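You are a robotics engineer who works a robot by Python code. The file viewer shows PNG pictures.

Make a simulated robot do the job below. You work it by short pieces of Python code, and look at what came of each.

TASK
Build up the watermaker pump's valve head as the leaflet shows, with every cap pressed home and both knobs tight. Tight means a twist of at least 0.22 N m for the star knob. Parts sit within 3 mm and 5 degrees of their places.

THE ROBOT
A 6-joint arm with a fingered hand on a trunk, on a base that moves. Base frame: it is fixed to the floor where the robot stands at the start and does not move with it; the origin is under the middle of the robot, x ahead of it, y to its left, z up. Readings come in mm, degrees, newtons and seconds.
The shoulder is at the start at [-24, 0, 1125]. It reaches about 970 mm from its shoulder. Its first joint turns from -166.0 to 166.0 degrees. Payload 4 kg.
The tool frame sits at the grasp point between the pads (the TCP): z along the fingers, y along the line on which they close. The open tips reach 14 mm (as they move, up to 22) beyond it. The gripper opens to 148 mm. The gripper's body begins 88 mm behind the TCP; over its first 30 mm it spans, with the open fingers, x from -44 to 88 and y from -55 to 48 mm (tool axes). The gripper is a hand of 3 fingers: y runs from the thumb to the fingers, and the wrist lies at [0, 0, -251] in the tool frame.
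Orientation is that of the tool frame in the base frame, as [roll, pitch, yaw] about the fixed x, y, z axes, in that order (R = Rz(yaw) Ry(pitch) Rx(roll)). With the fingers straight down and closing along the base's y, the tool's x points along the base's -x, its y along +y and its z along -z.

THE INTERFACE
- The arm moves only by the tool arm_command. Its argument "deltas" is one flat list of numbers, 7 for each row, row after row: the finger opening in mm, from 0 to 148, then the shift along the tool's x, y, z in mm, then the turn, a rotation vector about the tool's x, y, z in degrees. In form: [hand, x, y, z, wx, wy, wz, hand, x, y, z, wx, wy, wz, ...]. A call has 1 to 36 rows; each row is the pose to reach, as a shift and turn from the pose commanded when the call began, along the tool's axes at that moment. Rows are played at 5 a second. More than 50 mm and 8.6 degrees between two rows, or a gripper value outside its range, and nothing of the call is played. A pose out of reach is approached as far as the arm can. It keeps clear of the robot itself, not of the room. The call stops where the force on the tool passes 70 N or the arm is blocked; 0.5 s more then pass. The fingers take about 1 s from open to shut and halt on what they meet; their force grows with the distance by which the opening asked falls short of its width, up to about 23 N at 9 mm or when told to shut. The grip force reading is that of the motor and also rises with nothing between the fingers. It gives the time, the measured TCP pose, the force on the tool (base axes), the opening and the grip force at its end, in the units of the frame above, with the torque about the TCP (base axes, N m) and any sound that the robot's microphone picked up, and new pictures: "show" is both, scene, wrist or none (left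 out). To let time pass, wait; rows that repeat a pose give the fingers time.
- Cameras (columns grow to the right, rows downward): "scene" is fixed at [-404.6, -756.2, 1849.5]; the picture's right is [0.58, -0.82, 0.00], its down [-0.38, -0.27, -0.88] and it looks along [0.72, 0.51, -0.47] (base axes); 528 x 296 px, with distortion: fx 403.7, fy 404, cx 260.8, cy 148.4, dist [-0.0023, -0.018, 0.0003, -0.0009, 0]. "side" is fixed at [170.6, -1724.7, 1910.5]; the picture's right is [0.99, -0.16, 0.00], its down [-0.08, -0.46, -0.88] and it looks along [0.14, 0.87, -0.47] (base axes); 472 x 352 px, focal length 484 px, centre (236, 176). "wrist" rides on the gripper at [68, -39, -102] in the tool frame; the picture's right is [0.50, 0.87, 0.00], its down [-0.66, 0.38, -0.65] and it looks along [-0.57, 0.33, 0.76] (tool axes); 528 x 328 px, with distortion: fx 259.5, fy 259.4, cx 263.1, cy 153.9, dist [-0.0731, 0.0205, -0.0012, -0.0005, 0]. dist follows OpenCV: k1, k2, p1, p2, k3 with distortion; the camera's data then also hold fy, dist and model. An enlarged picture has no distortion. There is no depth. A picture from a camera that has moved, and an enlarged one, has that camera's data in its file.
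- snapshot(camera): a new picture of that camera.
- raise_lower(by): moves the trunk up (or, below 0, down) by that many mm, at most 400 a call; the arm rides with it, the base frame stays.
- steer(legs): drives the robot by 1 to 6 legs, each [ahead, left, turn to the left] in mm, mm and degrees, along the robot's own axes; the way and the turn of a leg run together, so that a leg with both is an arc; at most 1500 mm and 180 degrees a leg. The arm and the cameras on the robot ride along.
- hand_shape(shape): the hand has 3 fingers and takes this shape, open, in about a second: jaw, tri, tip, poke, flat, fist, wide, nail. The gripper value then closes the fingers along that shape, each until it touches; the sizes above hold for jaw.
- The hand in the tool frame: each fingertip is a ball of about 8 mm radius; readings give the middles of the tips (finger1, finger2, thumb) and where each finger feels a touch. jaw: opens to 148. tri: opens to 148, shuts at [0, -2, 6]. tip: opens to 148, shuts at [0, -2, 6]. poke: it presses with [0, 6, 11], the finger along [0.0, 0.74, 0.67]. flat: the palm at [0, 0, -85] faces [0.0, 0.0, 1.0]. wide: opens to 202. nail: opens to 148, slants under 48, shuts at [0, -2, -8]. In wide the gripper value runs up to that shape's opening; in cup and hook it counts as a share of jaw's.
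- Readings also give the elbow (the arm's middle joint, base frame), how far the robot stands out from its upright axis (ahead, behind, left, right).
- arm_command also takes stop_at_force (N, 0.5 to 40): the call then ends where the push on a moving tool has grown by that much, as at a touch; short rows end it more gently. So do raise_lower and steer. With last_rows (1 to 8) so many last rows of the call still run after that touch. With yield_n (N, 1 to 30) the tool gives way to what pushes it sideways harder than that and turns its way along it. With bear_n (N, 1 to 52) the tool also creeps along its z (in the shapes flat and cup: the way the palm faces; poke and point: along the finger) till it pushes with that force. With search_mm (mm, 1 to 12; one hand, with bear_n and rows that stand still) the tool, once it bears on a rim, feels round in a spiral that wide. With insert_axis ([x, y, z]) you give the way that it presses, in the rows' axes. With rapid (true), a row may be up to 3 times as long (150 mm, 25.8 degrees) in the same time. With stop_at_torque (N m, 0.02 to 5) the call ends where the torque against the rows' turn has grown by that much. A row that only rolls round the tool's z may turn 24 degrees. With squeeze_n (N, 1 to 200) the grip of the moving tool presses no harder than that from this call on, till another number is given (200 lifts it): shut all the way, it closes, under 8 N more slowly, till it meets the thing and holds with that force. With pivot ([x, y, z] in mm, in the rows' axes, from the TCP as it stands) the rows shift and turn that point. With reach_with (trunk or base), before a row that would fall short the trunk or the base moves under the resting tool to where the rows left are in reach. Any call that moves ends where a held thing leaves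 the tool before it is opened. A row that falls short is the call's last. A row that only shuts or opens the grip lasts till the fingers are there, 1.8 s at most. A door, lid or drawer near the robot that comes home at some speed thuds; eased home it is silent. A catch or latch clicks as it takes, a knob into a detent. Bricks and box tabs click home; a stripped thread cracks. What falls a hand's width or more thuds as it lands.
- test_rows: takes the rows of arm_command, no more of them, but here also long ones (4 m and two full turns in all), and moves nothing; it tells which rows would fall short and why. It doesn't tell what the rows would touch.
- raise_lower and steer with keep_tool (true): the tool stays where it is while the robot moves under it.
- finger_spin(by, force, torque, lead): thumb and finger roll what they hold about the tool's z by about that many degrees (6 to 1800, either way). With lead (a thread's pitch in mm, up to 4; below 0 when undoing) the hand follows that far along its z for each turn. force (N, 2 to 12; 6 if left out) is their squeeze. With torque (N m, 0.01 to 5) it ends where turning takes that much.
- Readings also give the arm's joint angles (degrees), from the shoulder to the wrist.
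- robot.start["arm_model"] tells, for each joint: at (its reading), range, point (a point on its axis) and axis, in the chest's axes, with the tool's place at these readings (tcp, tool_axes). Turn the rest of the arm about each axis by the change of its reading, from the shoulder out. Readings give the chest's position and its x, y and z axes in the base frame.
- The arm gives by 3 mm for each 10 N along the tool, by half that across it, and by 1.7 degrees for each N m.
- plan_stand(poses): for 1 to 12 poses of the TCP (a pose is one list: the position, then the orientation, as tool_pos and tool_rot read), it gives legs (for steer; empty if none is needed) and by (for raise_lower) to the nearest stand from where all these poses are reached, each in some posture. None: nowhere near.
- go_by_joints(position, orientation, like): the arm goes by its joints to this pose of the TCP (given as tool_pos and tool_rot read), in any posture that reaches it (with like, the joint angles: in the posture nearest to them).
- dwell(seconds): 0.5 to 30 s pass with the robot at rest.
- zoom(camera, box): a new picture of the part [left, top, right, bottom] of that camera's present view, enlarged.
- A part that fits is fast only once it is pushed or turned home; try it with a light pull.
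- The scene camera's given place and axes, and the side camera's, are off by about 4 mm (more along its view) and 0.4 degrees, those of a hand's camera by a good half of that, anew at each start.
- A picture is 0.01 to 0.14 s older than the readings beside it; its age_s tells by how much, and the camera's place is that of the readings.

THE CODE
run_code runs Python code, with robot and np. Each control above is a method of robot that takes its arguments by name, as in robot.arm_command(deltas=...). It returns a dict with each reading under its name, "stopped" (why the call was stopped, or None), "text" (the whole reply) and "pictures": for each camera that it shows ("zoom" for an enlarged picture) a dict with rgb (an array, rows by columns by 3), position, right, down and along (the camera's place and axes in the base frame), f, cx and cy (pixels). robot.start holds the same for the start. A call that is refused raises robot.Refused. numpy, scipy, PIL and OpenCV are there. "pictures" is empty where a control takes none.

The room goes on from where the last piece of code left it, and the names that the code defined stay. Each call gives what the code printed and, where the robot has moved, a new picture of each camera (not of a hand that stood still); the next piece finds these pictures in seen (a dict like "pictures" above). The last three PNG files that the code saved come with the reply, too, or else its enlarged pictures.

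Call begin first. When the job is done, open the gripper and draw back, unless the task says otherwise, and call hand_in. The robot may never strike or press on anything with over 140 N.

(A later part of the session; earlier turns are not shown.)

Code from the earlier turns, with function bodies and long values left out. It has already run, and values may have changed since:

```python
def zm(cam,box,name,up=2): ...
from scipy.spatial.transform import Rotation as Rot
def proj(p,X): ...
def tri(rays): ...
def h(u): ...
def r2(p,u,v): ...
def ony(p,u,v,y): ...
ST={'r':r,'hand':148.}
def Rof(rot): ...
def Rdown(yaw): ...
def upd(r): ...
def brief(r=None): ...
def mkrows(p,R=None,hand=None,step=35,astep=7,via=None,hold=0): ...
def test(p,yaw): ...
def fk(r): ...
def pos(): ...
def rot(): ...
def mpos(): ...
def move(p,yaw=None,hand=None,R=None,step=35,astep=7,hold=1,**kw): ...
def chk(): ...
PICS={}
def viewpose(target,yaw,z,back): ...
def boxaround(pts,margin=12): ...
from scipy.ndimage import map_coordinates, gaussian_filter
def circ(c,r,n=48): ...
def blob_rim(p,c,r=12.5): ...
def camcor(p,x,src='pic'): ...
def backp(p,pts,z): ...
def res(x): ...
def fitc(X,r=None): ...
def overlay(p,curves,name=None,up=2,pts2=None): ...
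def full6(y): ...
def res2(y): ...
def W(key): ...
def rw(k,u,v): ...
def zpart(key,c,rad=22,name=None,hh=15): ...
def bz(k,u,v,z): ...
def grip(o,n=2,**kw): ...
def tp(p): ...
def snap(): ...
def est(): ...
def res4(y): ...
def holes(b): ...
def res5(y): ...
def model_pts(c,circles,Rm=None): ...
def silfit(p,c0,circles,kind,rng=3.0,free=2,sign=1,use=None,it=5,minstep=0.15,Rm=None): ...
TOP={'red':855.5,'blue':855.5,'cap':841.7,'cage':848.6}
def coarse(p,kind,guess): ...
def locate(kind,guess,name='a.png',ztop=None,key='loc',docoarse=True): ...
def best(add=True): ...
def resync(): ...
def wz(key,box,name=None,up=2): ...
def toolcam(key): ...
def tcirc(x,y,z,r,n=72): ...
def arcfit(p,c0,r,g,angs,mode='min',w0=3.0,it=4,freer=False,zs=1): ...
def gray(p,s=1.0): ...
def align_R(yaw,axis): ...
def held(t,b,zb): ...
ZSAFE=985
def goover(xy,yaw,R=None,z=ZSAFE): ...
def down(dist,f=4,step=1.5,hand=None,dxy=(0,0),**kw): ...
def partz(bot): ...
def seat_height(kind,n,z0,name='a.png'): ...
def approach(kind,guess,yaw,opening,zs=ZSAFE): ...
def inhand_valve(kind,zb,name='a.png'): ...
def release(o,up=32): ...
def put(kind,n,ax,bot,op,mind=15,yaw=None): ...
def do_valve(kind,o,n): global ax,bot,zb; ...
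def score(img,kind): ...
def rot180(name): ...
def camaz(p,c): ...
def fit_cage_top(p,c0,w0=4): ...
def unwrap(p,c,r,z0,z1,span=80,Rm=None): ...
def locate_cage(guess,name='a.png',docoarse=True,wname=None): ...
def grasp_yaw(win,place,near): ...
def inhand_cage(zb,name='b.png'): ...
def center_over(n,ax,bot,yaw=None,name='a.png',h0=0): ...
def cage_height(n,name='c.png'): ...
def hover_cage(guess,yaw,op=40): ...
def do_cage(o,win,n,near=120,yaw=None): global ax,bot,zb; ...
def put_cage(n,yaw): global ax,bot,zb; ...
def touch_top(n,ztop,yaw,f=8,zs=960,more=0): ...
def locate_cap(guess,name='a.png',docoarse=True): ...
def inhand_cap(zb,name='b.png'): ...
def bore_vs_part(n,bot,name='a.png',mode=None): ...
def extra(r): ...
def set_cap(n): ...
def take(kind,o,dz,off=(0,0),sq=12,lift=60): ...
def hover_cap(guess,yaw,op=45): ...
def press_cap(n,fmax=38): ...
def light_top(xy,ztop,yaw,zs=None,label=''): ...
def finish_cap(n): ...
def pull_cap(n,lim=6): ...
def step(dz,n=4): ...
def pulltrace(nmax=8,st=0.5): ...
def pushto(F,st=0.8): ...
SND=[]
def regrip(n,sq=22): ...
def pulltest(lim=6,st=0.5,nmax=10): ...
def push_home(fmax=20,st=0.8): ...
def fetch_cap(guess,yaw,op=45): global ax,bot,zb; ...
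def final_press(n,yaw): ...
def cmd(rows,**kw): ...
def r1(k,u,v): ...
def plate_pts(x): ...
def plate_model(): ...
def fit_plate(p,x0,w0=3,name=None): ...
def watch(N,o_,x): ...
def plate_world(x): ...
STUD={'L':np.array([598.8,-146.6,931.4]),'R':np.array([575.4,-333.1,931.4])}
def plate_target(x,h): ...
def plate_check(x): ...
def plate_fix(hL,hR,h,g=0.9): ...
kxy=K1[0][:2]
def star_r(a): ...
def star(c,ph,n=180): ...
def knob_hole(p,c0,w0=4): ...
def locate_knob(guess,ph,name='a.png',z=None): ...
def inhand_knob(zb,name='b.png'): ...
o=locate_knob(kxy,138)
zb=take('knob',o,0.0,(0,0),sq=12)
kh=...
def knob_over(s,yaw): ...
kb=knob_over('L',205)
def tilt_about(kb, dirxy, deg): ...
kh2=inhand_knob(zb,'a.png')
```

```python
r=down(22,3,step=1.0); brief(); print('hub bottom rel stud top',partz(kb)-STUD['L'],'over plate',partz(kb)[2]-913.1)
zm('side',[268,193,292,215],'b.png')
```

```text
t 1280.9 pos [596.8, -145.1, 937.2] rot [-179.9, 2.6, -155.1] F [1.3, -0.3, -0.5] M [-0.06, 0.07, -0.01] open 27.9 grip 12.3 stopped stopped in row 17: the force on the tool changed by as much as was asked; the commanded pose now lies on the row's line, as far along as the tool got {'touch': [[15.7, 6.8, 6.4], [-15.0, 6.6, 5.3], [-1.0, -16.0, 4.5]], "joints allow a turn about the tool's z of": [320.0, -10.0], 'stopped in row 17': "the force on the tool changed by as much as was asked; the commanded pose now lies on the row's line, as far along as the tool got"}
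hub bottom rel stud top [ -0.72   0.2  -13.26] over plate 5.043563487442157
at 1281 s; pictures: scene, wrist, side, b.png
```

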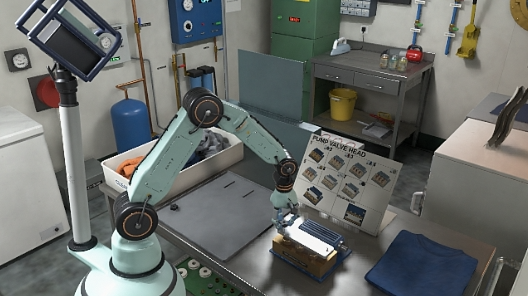

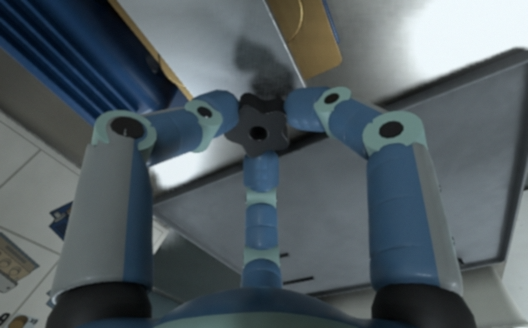

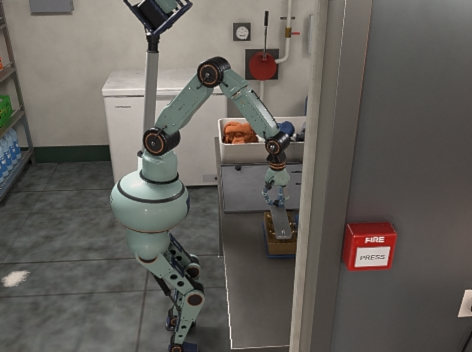

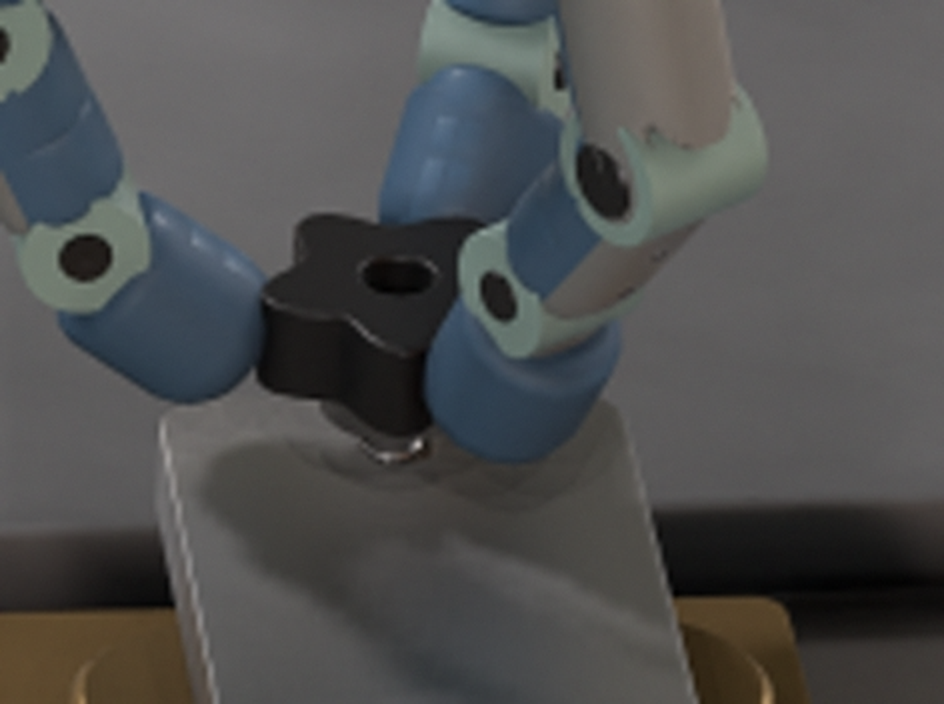

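```python
def turn(deg,piv,lead=0.,stepdeg=8,hand=None,hold=3,**kw):
    """turn clockwise (from above) about the vertical through piv (base xy), sinking by lead per turn"""
    hand=ST['hand'] if hand is None else hand
    p0,R0=pos(),rot(); n=int(np.ceil(abs(deg)/stepdeg)); rows=[]; c=np.r_[piv[:2],p0[2]]; axis=R0.T@[0,0,-1.]
    for k in range(1,n+1):
        a=deg*k/n; Q=Rot.from_rotvec([0,0,-np.radians(a)]).as_matrix(); p=c+Q@(p0-c)-[0,0,lead*a/360]
        rows.append([hand,*(R0.T@(p-p0)),*(axis*a)])
    return cmd(rows+[rows[-1]]*hold,**kw)
def yawnow(): return Rot.from_matrix(rot()).as_euler('xyz',degrees=True)[2]
def kstat(r,lab=''):
    print(lab,'yaw %.0f'%r['tool_rot'][2],'z %.2f'%(best()[0][2]-913.1),'F',r.get('mean force',r['ft_force']),'M',r['moment'],'g',r['grip_force'],r['opening'],r['stopped'] or '')
r=cmd([[0,0,0,1.2,0,0,0]]*4); kstat(r)
piv=(pos()+rot()@np.r_[kh2[:2],6])[:2]; print(piv-STUD['L'][:2])
for i in range(4):
    r=turn(72,piv,lead=1.5,stop_at_torque=0.15); kstat(r)
    if r['stopped']: break
zm('side',[268,193,292,215],'b.png')
```

```text
yaw -155 z 25.20 F [0.23, 0.4, 1.65] M [-0.02, 0.07, -0.02] g 11.8 28.1 
[-1.11 -0.63]
 yaw 133 z 24.70 F [0.8, 3.36, 2.23] M [0.04, 0.05, 0.03] g 12.3 28.7 
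 yaw 61 z 24.16 F [1.85, 1.63, 3.41] M [0.02, -0.04, 0.03] g 12.0 28.5 
 yaw -11 z 23.84 F [1.95, 1.45, 2.94] M [0.01, -0.02, 0.03] g 11.8 28.5 
 yaw -83 z 24.02 F [1.55, -1.53, 2.76] M [-0.09, -0.06, 0.03] g 11.7 28.5
at 1292 s; pictures: scene, wrist, side, b.png
```

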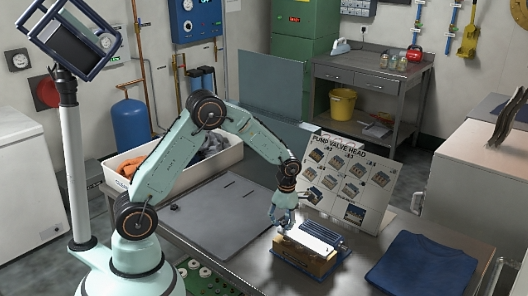

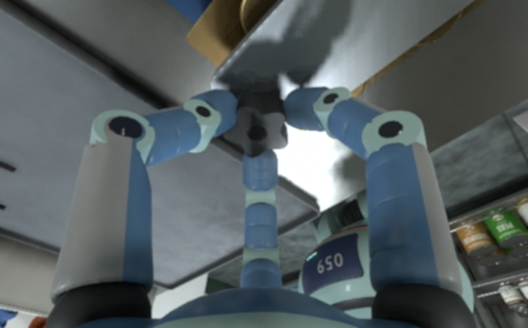

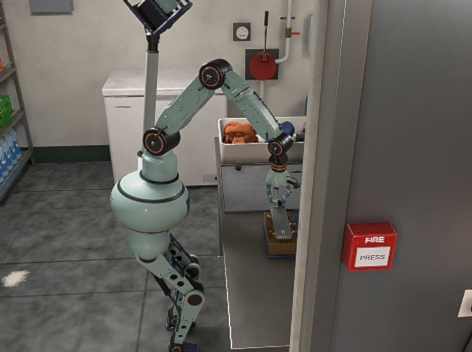

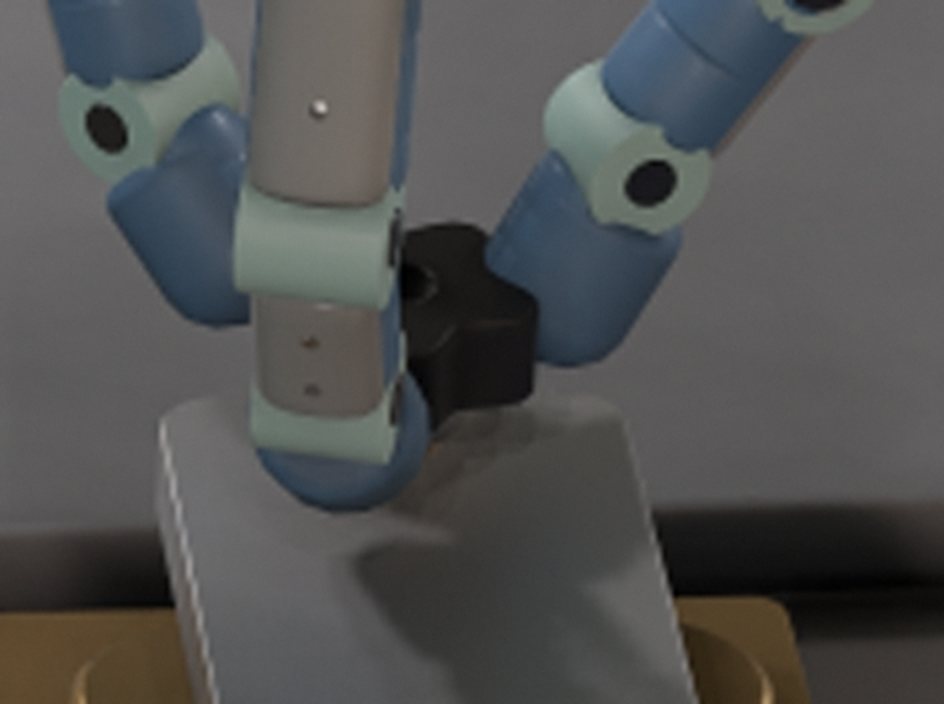

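```python
def wind_back(s,yaw_from,back,off):
    r=grip(48,n=2)
    yaw=yaw_from+back; S=STUD[s]; z=best()[0][2]; resync()
    for yw in (yaw_from+back/2,yaw):
        move([*(S[:2]-(Rdown(yw)@[*off,0])[:2]),z],yw,astep=8,hold=0)
    T=best()[0]; move(pos()+[*(S[:2]-(Rdown(yaw)@[*off,0])[:2]-T[:2]),0],hold=2)
    return yaw
def knob_top(s,name=None):
    zpart('loc',np.r_[STUD[s][:2],930],rad=23,hh=9); p=W('loc'); f=knob_hole(p,np.r_[STUD[s][:2],best()[0][2]],3)
    op=p['position']; d=f['c']-op; k=((STUD[s][:2]-op[:2])@d[:2])/(d[:2]@d[:2]); X=op+k*d
    if name: overlay(p,[circ(f['c'],f['r'])],name,up=1)
    return X[2]-913.1
def stroke(s,deg=288,sq=14,lead=1.3):
    r=grip(0,n=3,squeeze_n=sq); kstat(r,'gripped')
    T=best()[0]; piv=STUD[s][:2]+(pos()-T)[:2]
    for i in range(int(deg/144)):
        r=turn(144,piv,lead=lead,stop_at_torque=0.13); kstat(r)
        if r['stopped']: return True
    return False
OFF=(0.5,-1.2)
yw=wind_back('L',-83,288,OFF); print('top',knob_top('L','a.png'))
done=stroke('L')
```

```text
top 22.40088972611659
gripped yaw -155 z 22.08 F [-0.03, 0.34, 0.25] M [-0.01, 0.03, -0.03] g 9.2 30.2 
 yaw 61 z 21.11 F [1.0, -2.94, -0.17] M [-0.04, 0.01, 0.05] g 13.8 29.4 
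 yaw -83 z 21.51 F [-3.62, 0.73, -0.3] M [-0.01, -0.03, 0.05] g 13.4 29.2
at 1313 s; pictures: scene, wrist, side, a.png
```

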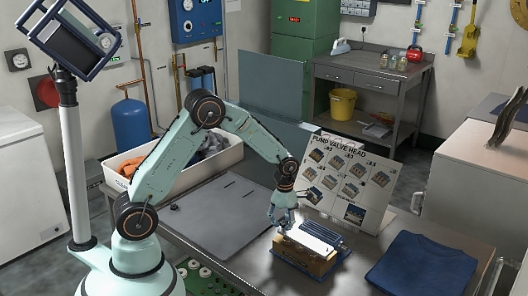

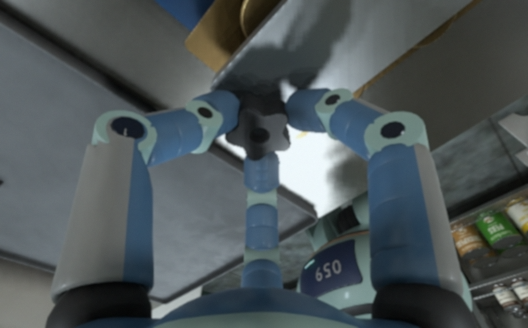

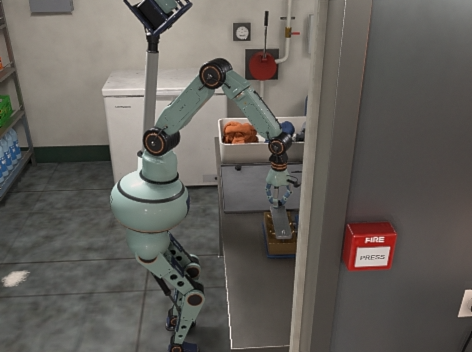

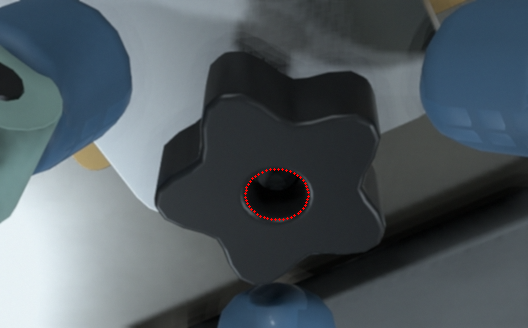

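```python
def wind_back(s,yaw_from,back,off,zrel):
    r=grip(48,n=2)
    yaw=yaw_from+back; S=STUD[s]; z=913.1+zrel; resync()
    for yw in (yaw_from+back/2,yaw):
        move([*(S[:2]-(Rdown(yw)@[*off,0])[:2]),z],yw,astep=8,hold=0)
    T=best()[0]; move(pos()+[*(S[:2]-(Rdown(yaw)@[*off,0])[:2]-T[:2]),z-T[2]],hold=2)
    return yaw
for k in range(3):
    yw=wind_back('L',-83,288,OFF,max(20.8,22.3-k)); print('top',knob_top('L','a.png'))
    if k==0: zm('side',[268,193,292,215],'b.png')
    done=stroke('L')
    if done: break
zm('side',[268,193,292,215],'c.png')
```

```text
top 21.40510259485211
gripped yaw -155 z 22.23 F [-0.3, 0.34, 0.25] M [0.0, -0.02, -0.02] g 10.0 30.7 
 yaw 61 z 21.93 F [-0.37, -5.89, -0.15] M [-0.03, 0.02, 0.04] g 14.3 30.1 
 yaw -83 z 21.40 F [-5.75, 6.75, 0.53] M [0.0, 0.07, 0.06] g 13.7 29.9 
top 18.981579266422386
gripped yaw -155 z 20.01 F [1.05, 0.6, -0.02] M [0.03, -0.07, 0.03] g 14.2 27.2 
 yaw 61 z 20.73 F [-3.83, -4.5, 0.06] M [0.02, 0.08, 0.05] g 14.2 27.5 
 yaw -83 z 18.92 F [-4.55, 8.47, 0.23] M [0.07, 0.03, 0.05] g 13.9 27.4 
top 14.934501666457095
gripped yaw -154 z 19.40 F [0.43, 0.22, 0.13] M [-0.04, 0.03, 0.03] g 9.9 26.3 
 yaw 61 z 18.93 F [-0.13, -6.52, 0.27] M [-0.02, 0.03, -0.01] g 14.3 26.2 
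 yaw -83 z 18.46 F [-4.13, 4.91, -0.03] M [0.01, 0.04, 0.06] g 14.8 26.2
at 1379 s; pictures: scene, wrist, side, b.png, a.png, c.png
```

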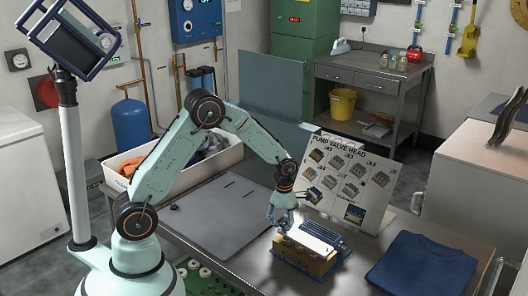

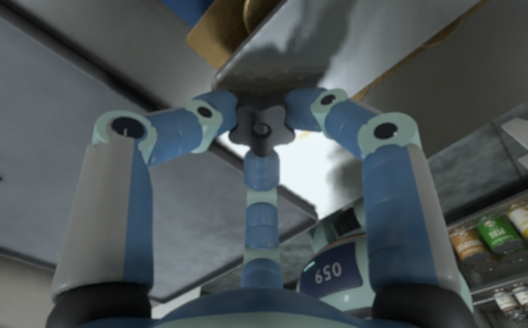

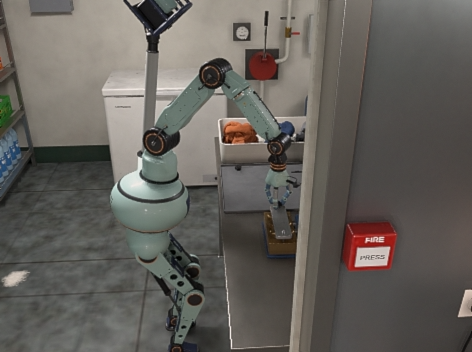

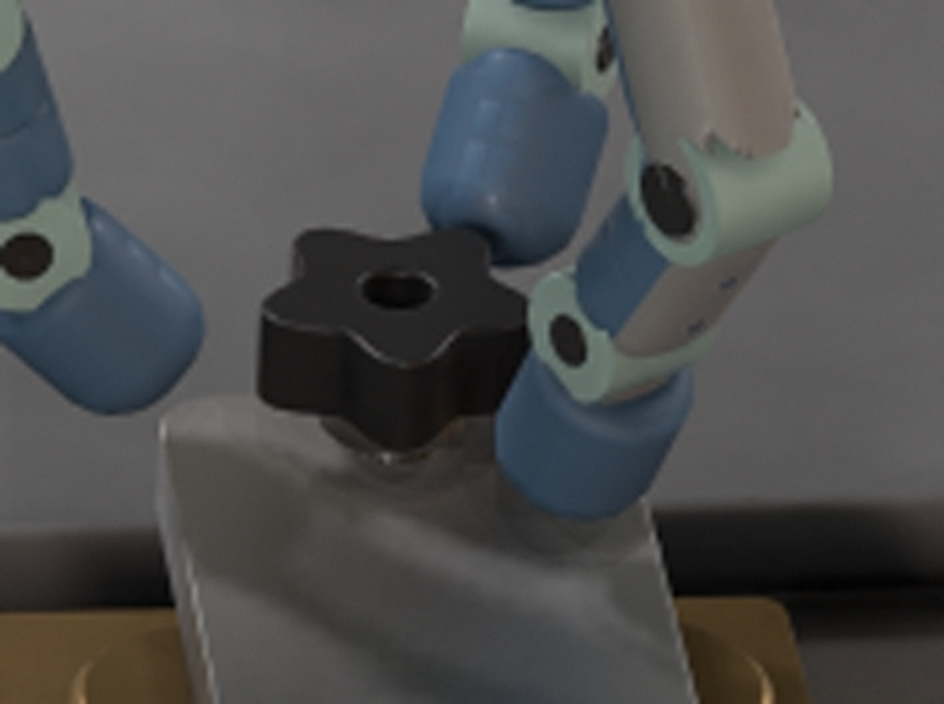

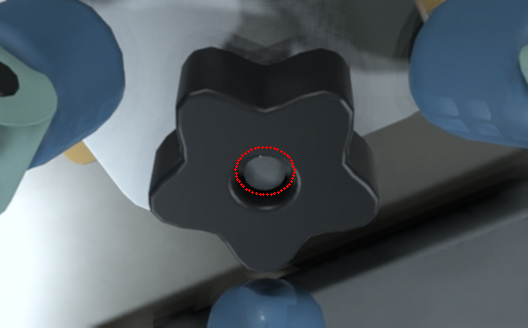

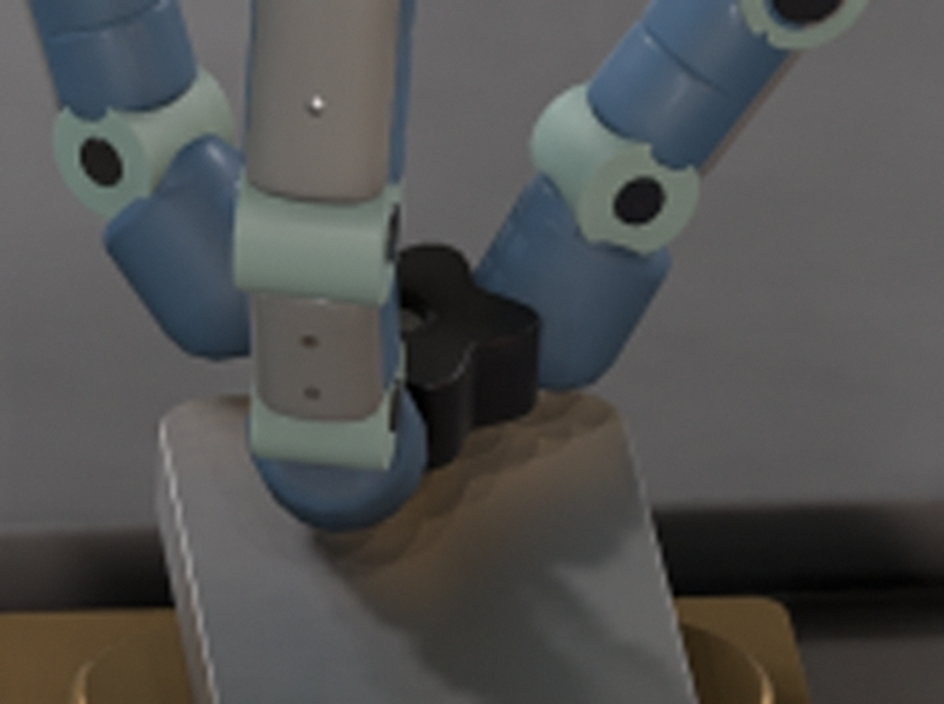

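```python
yw=wind_back('L',-83,216,OFF,20.5); zm('side',[268,193,292,215],'b.png'); zpart('loc',np.r_[STUD['L'][:2],930],rad=23,hh=9,name='a.png')
r=grip(0,n=3,squeeze_n=16); kstat(r,'gripped')
T=best()[0]; piv=STUD['L'][:2]+(pos()-T)[:2]
for i in range(4):
    r=turn(48,piv,lead=1.0,stepdeg=6,stop_at_torque=0.13); kstat(r)
    if r['stopped'] or r['moment'][2]>0.15: break
```

```text
gripped yaw 133 z 19.85 F [0.34, -0.18, 0.18] M [0.0, -0.02, -0.01] g 11.0 30.2 
 yaw 85 z 19.49 F [0.39, -6.62, 0.0] M [-0.02, 0.03, 0.12] g 16.1 30.6 
   HEARD pop, pop t 1395.4 F [-2.8, -6.0, 0.1]
 yaw 37 z 19.03 F [-2.85, -6.83, -0.07] M [-0.03, -0.01, 0.07] g 15.8 30.6 
 yaw -11 z 19.39 F [-6.78, -5.27, -0.11] M [-0.08, 0.01, 0.07] g 16.6 30.0 
 yaw -59 z 18.72 F [-4.9, -0.74, 0.19] M [-0.06, 0.05, 0.07] g 16.1 29.9
at 1401 s; pictures: scene, wrist, side, b.png, a.png
```

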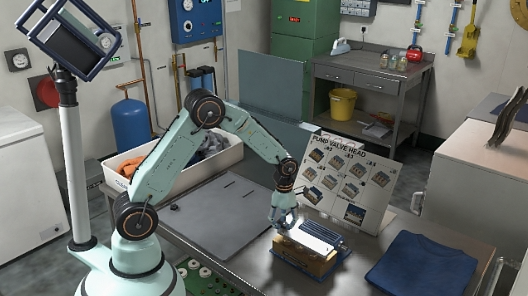

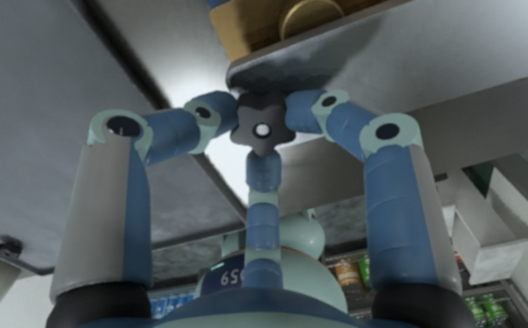

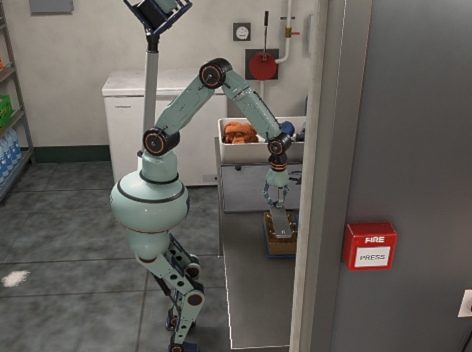

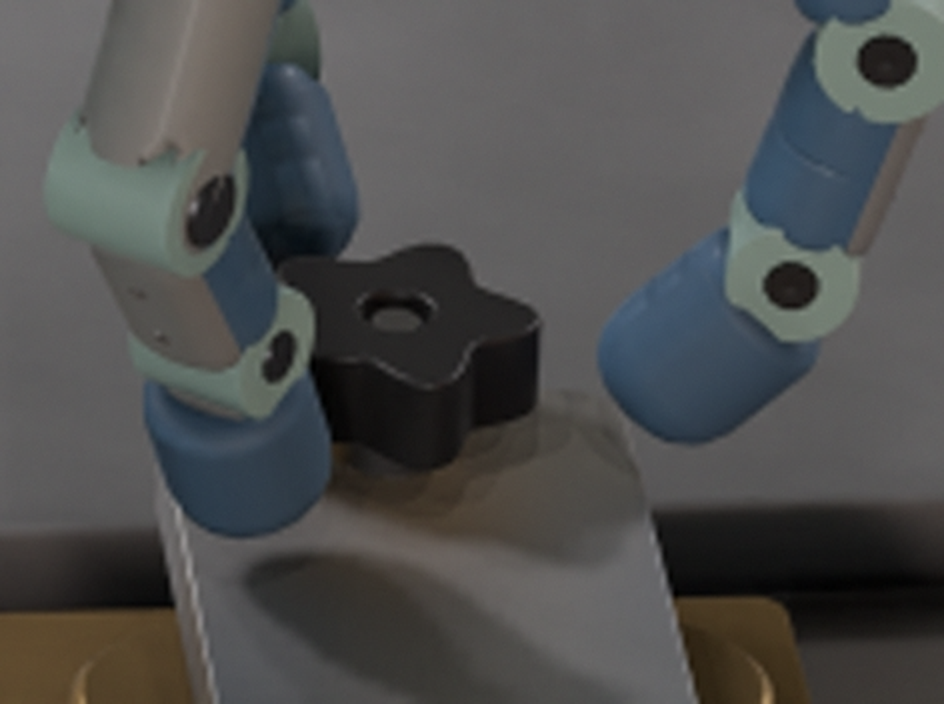

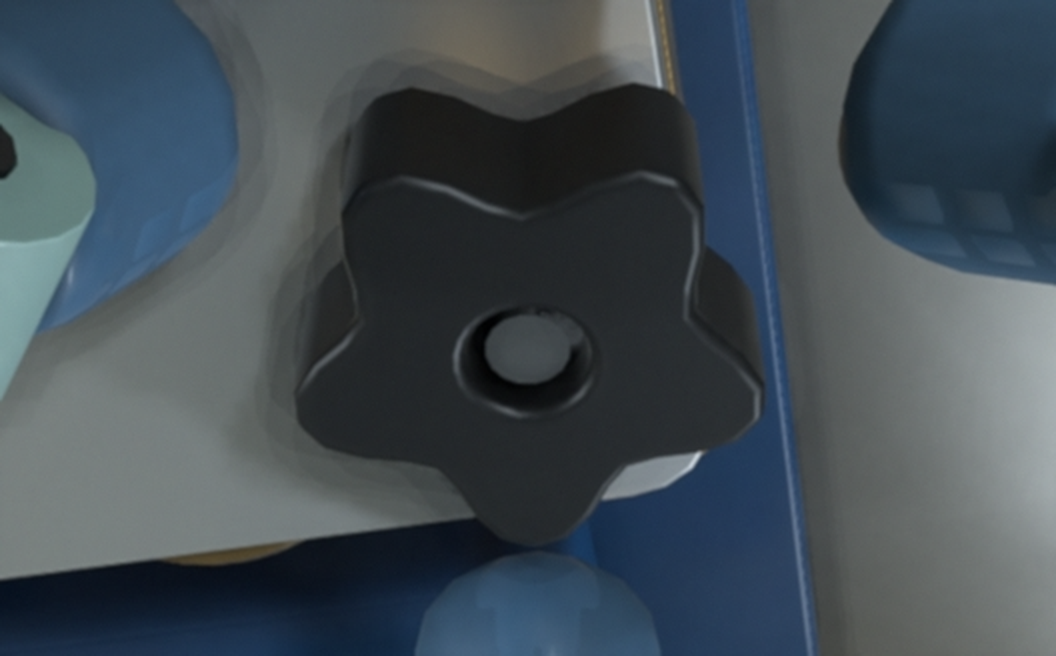

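```python
r=grip(48,n=3); resync(); move(pos()+[0,0,60],step=15); move([560,-100,1010],30)
zm('scene',[275,215,335,262],'a.png'); zm('side',[268,200,302,238],'b.png'); print(SND[-3:])
```

```text
HEARD snap, snap t 1403.5 F [0.1, -0.4, -0.2]
[(997.8, 'snap'), (1395.4, 'pop, pop'), (1403.5, 'snap, snap')]
at 1408 s; pictures: scene, wrist, side, a.png, b.png
```

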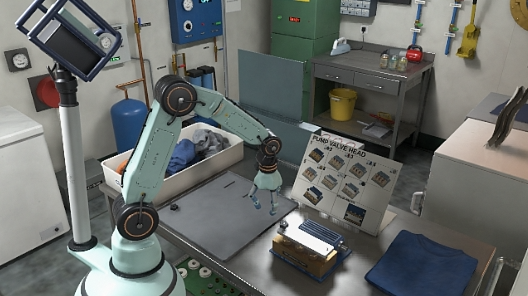

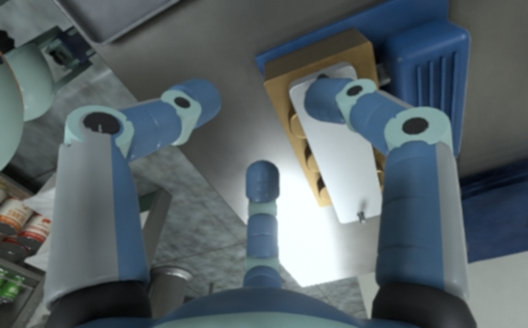

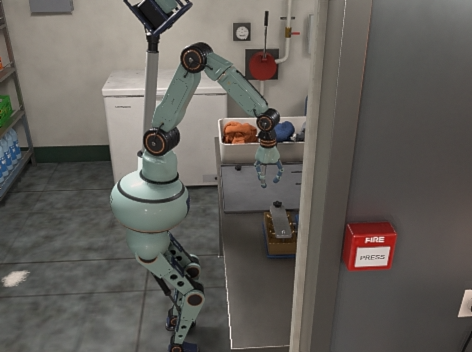

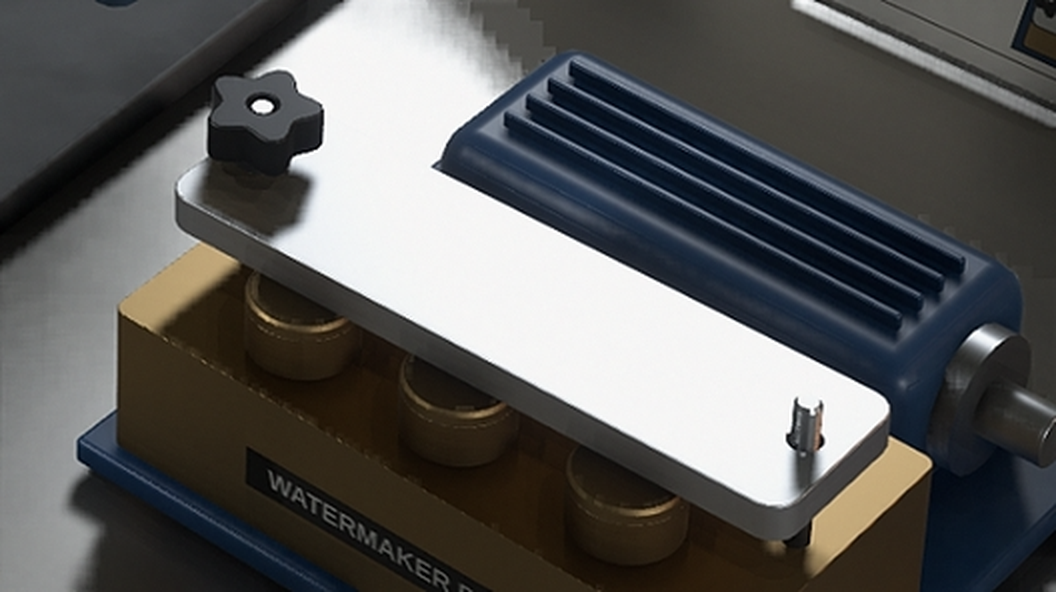

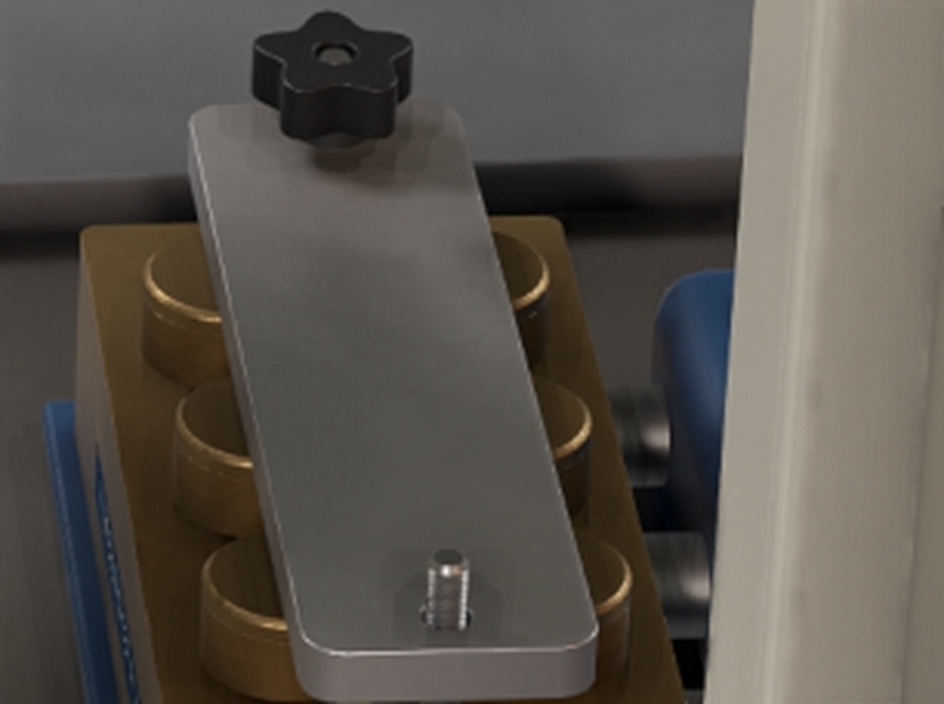

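```python
def at_knob(s,yaw,zrel=20.3,off=OFF):
    S=STUD[s]; xy=S[:2]-(Rdown(yaw)@[*off,0])[:2]
    y0=yawnow(); y0=y0+360 if y0<-120 else y0
    if np.linalg.norm(pos()[:2]-xy)>15: 
        if pos()[2]<960: move([*pos()[:2],965],hold=0)
        move([*xy,965],(y0+yaw)/2,hold=0); move([*xy,965],yaw); resync(); move([*xy,945],yaw,hold=2)
    else:
        move([*xy,pos()[2]],(y0+yaw)/2,astep=8,hold=0); move([*xy,pos()[2]],yaw,astep=8,hold=1)
    T=best()[0]; dz=T[2]-913.1-zrel
    if dz>3: r=down(dz,4,step=2,dxy=xy-T[:2])
    else: r=move(pos()+[*(xy-T[:2]),-dz],hold=2)
    return not r['stopped']
if at_knob('L',-59):
    r=grip(0,n=3,squeeze_n=16); kstat(r,'gripped'); T=best()[0]; piv=STUD['L'][:2]+(pos()-T)[:2]
    for i in range(3):
        r=turn(-72,piv,lead=1.25,stepdeg=6); kstat(r)
    r=grip(48,n=3); resync(); move(pos()+[0,0,45],step=15); move([590,-60,1000],157)
    zm('scene',[275,215,335,262],'a.png'); zm('side',[268,200,302,238],'b.png')
```

```text
gripped yaw -59 z 20.64 F [-0.42, 0.83, 0.14] M [0.04, -0.02, -0.01] g 16.7 28.7 
 yaw 13 z 20.09 F [-7.47, -2.96, -0.21] M [0.04, 0.02, -0.08] g 16.0 26.9 
 yaw 85 z 19.99 F [-0.51, -6.91, -0.11] M [-0.02, 0.03, -0.02] g 15.8 26.6 
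 yaw 157 z 21.87 F [5.03, 1.03, 0.26] M [0.02, -0.05, -0.03] g 16.0 27.4
at 1432 s; pictures: scene, wrist, side, a.png, b.png
```

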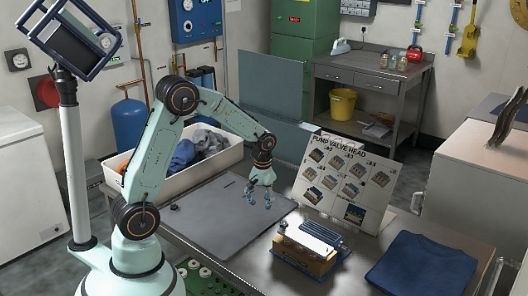

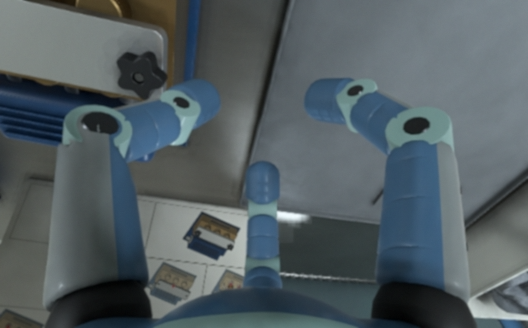

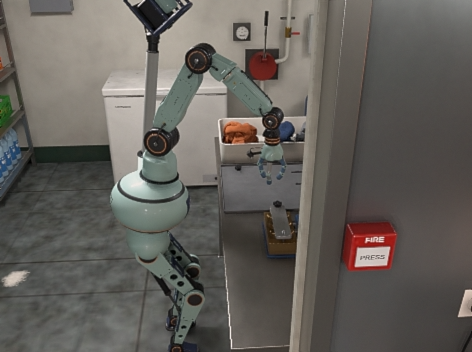

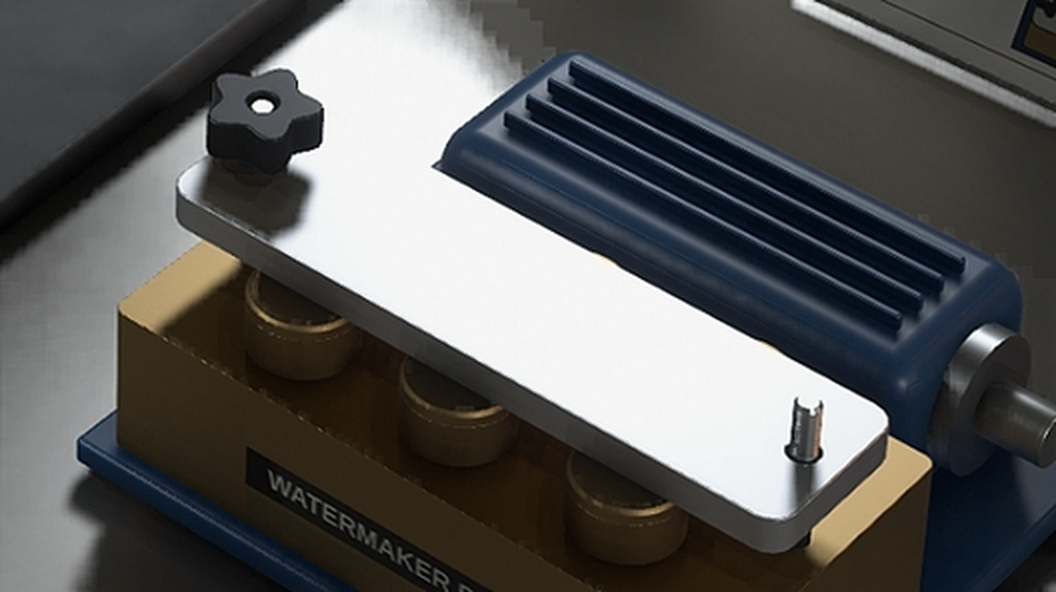

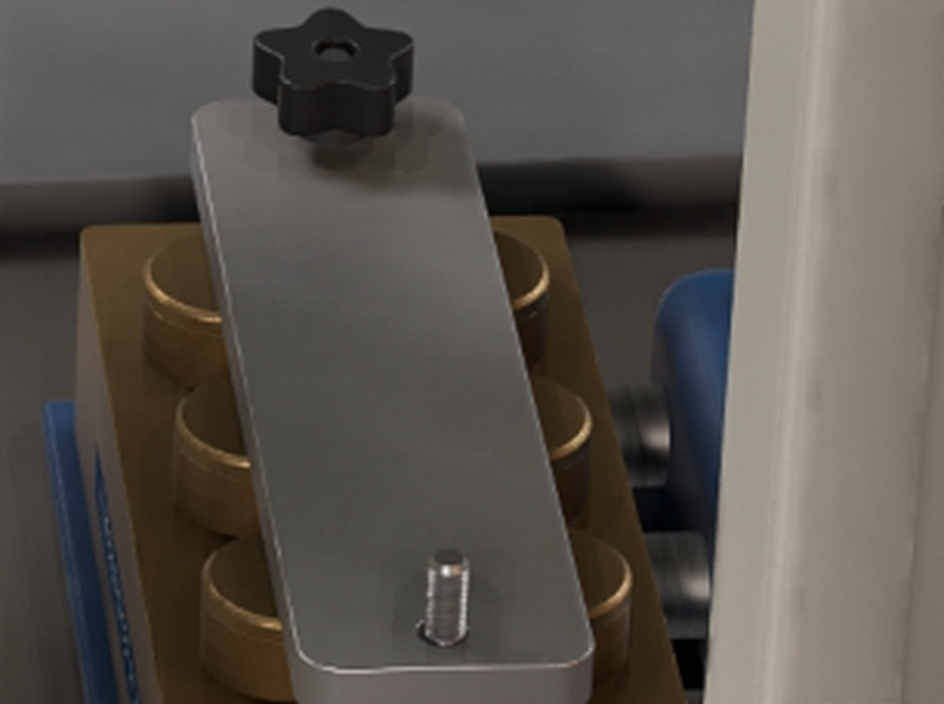

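```python
grip(46,n=1); goover([527,355],174); resync(); move([527,358,905],174,hold=2)
o=locate_knob([526.8,361.2],0,'a.png')
def knob_phase(p,c):
    g=gray(p,0.8); best_=None
    for ph in np.arange(0,72,1.):
        S=star(c,ph,90); d=(S-c); d/=np.linalg.norm(d,axis=1)[:,None]
        f=lambda X:map_coordinates(g,proj(p,X)[:,::-1].T,order=1,mode='nearest')
        az=np.radians(camaz(p,c)); far=(d[:,0]*np.cos(az)+d[:,1]*np.sin(az))<0.1
        s=np.mean(np.abs(f(S+0.8*d)-f(S-0.8*d))[far])
        if best_ is None or s>best_[0]: best_=(s,ph)
    return best_[1]
ph=knob_phase(W('loc'),o[0]); print(ph); overlay(W('loc'),[star(o[0],ph)],'a.png',up=1)
```

```text
knob [526.43 359.14 844.4 ] rel [ -0.11   2.75 -60.46] r 4.23 res 0.09
23.0
at 1438 s; pictures: scene, wrist, side, a.png
```

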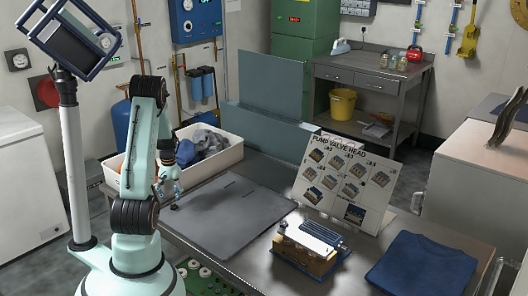

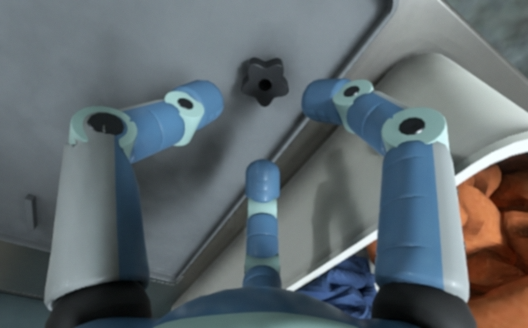

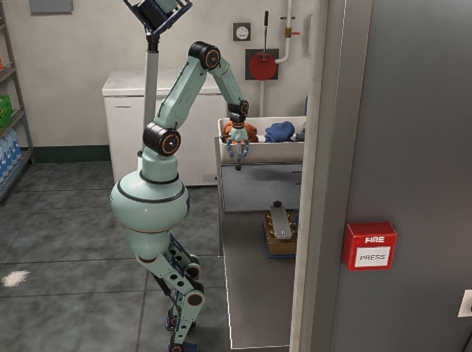

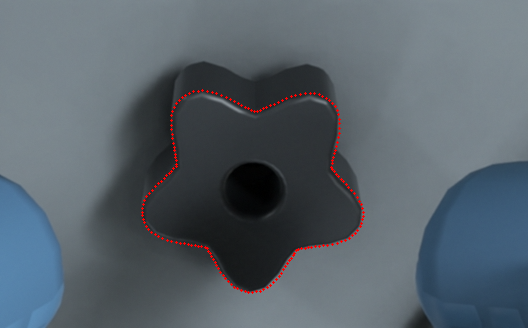

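```python
move(pos()+o[1]+[0,0,30],185,hold=2); o=locate_knob(o[0],23)
zb=take('knob',o,0.0,(0.3,-0.8),sq=12)
if zb:
    kh=inhand_knob(zb,None); move([540,300,ZSAFE],185,hold=0)
    kb=knob_over('R',195); kh2=inhand_knob(zb,'a.png')
    zm('scene',[305,232,335,257],'c.png'); zm('side',[274,213,298,235],'b.png')
```

```text
knob [526.2  358.96 844.4 ] rel [ -0.64  -0.89 -29.23] r 4.25 res 0.11
t 1442.4 pos [526.0, 361.1, 845.3] rot [-179.9, 0.0, -174.8] F [-0.2, 0.1, -0.2] M [0.02, -0.01, -0.02] open 28.5 grip 11.8 stopped None {'mean force': [-0.28, 0.33, 0.01], 'touch': [[14.8, 7.5, 4.0], [-14.6, 7.0, 5.0], [0.1, -16.4, 4.8]], "joints allow a turn about the tool's z of": [220.0, -120.0]}
zg 845.9526470270397
hole in hand [ 0.79 -2.27  1.55] r 4.40 res 0.11
[ 0.36  0.47 13.09]
[-0.36  0.24  6.46]
[1.47 0.05 3.88]
[-0.58 -0.07  2.56]
hole in hand [ 0.92 -3.6   1.55] r 4.45 res 0.13
at 1455 s; pictures: scene, wrist, side, a.png, c.png, b.png
```

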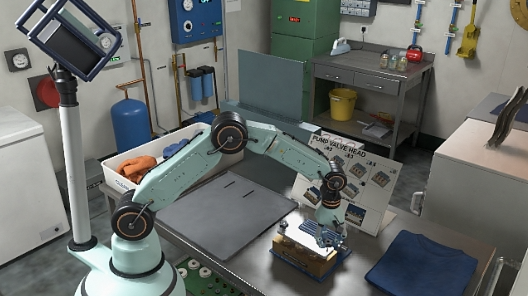

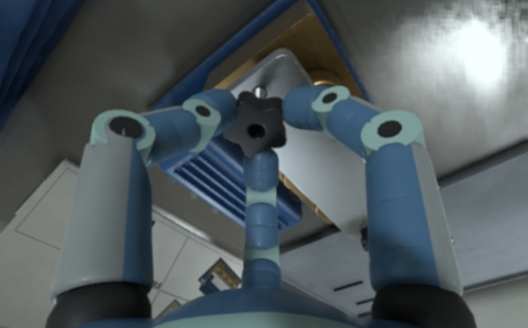

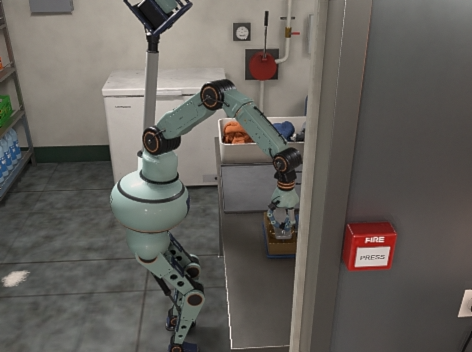

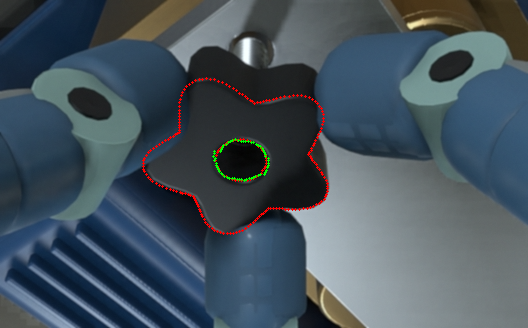

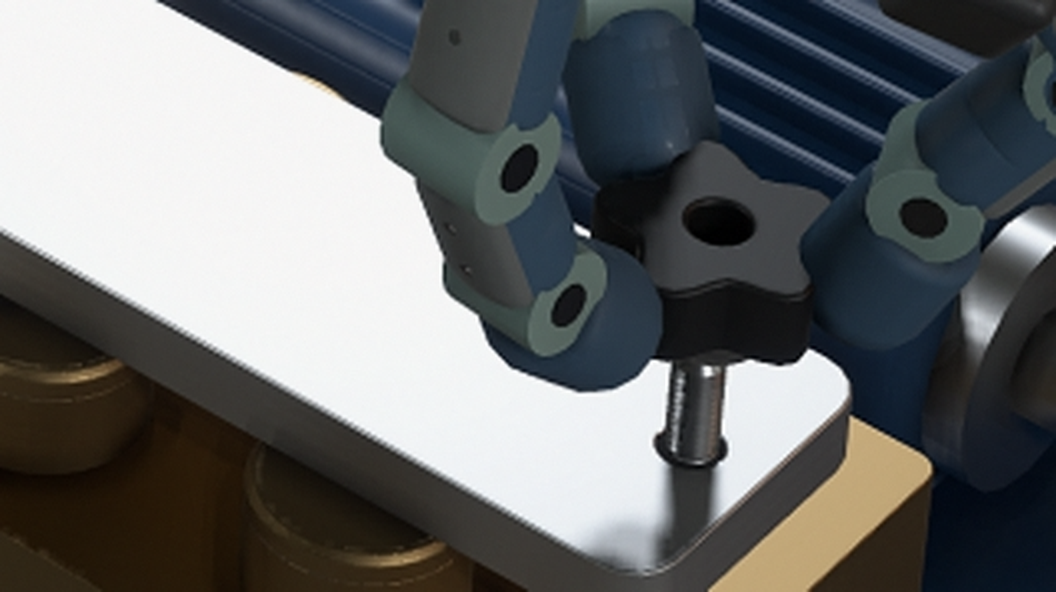

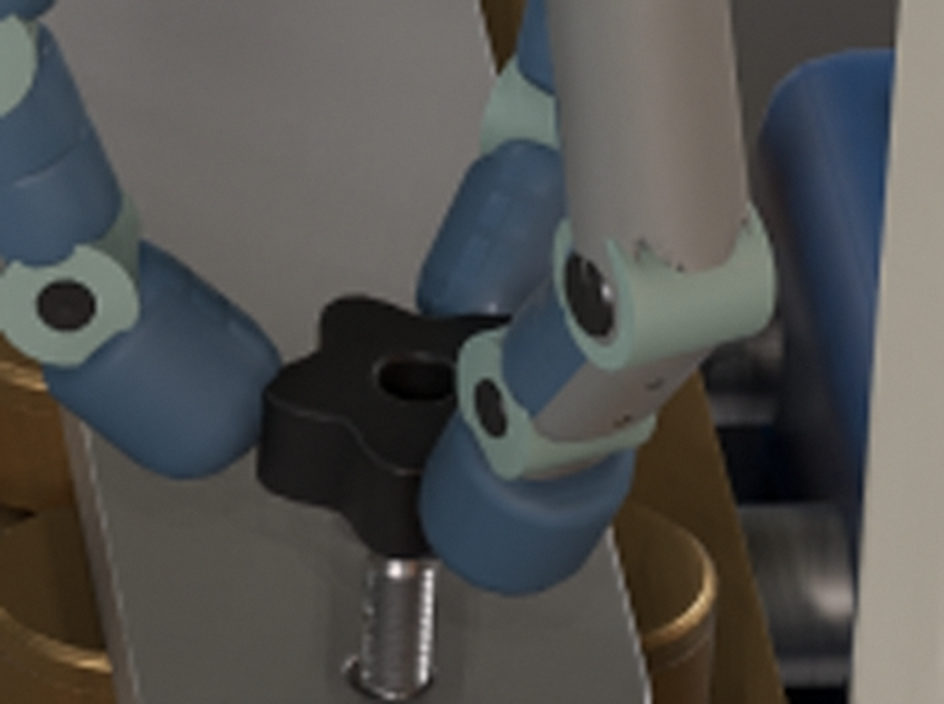

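```python
move(pos()+[-0.7,1.0,0],hold=2)
r=down(20,3,step=1.0); brief(); hz=partz(kb)[2]-913.1; print('hub over plate',hz)
if hz<7.5:
    r=cmd([[0,0,0,1.2,0,0,0]]*4); kstat(r)
    piv=(pos()+rot()@np.r_[kh2[:2]*0.6+kh[:2]*0.4,6])[:2]; print(piv-STUD['R'][:2])
    for i in range(4):
        r=turn(72,piv,lead=1.4,stop_at_torque=0.15); kstat(r)
        if r['stopped']: break
zm('side',[274,213,298,235],'b.png')
```

```text
t 1460.1 pos [573.9, -330.6, 939.6] rot [179.9, 0.1, -164.8] F [-0.2, -0.2, 0.5] M [-0.02, 0.0, 0.01] open 28.2 grip 12.2 stopped stopped in row 19: the force on the tool changed by as much as was asked; the commanded pose now lies on the row's line, as far along as the tool got {'touch': [[16.4, 5.0, 4.8], [-14.9, 5.4, 5.3], [0.1, -17.1, 5.6]], "joints allow a turn about the tool's z of": [330.0, -10.0], 'stopped in row 19': "the force on the tool changed by as much as was asked; the commanded pose now lies on the row's line, as far along as the tool got"}
hub over plate 4.012932732890135
 yaw -165 z 25.53 F [-1.53, -1.3, 2.17] M [-0.02, 0.04, 0.02] g 12.1 28.2 
[-1.29 -0.68]
 yaw 123 z 25.52 F [-0.98, 1.91, 0.54] M [0.01, 0.02, -0.02] g 11.8 28.2 
 yaw 51 z 24.99 F [1.29, 0.88, 3.06] M [0.02, 0.03, 0.0] g 12.2 28.1 
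 yaw -21 z 24.49 F [1.77, -0.96, 2.63] M [-0.04, -0.01, 0.04] g 12.0 28.0 
 yaw -93 z 25.03 F [2.16, -1.87, 2.53] M [-0.07, -0.03, 0.0] g 12.0 28.3
at 1471 s; pictures: scene, wrist, side, b.png
```

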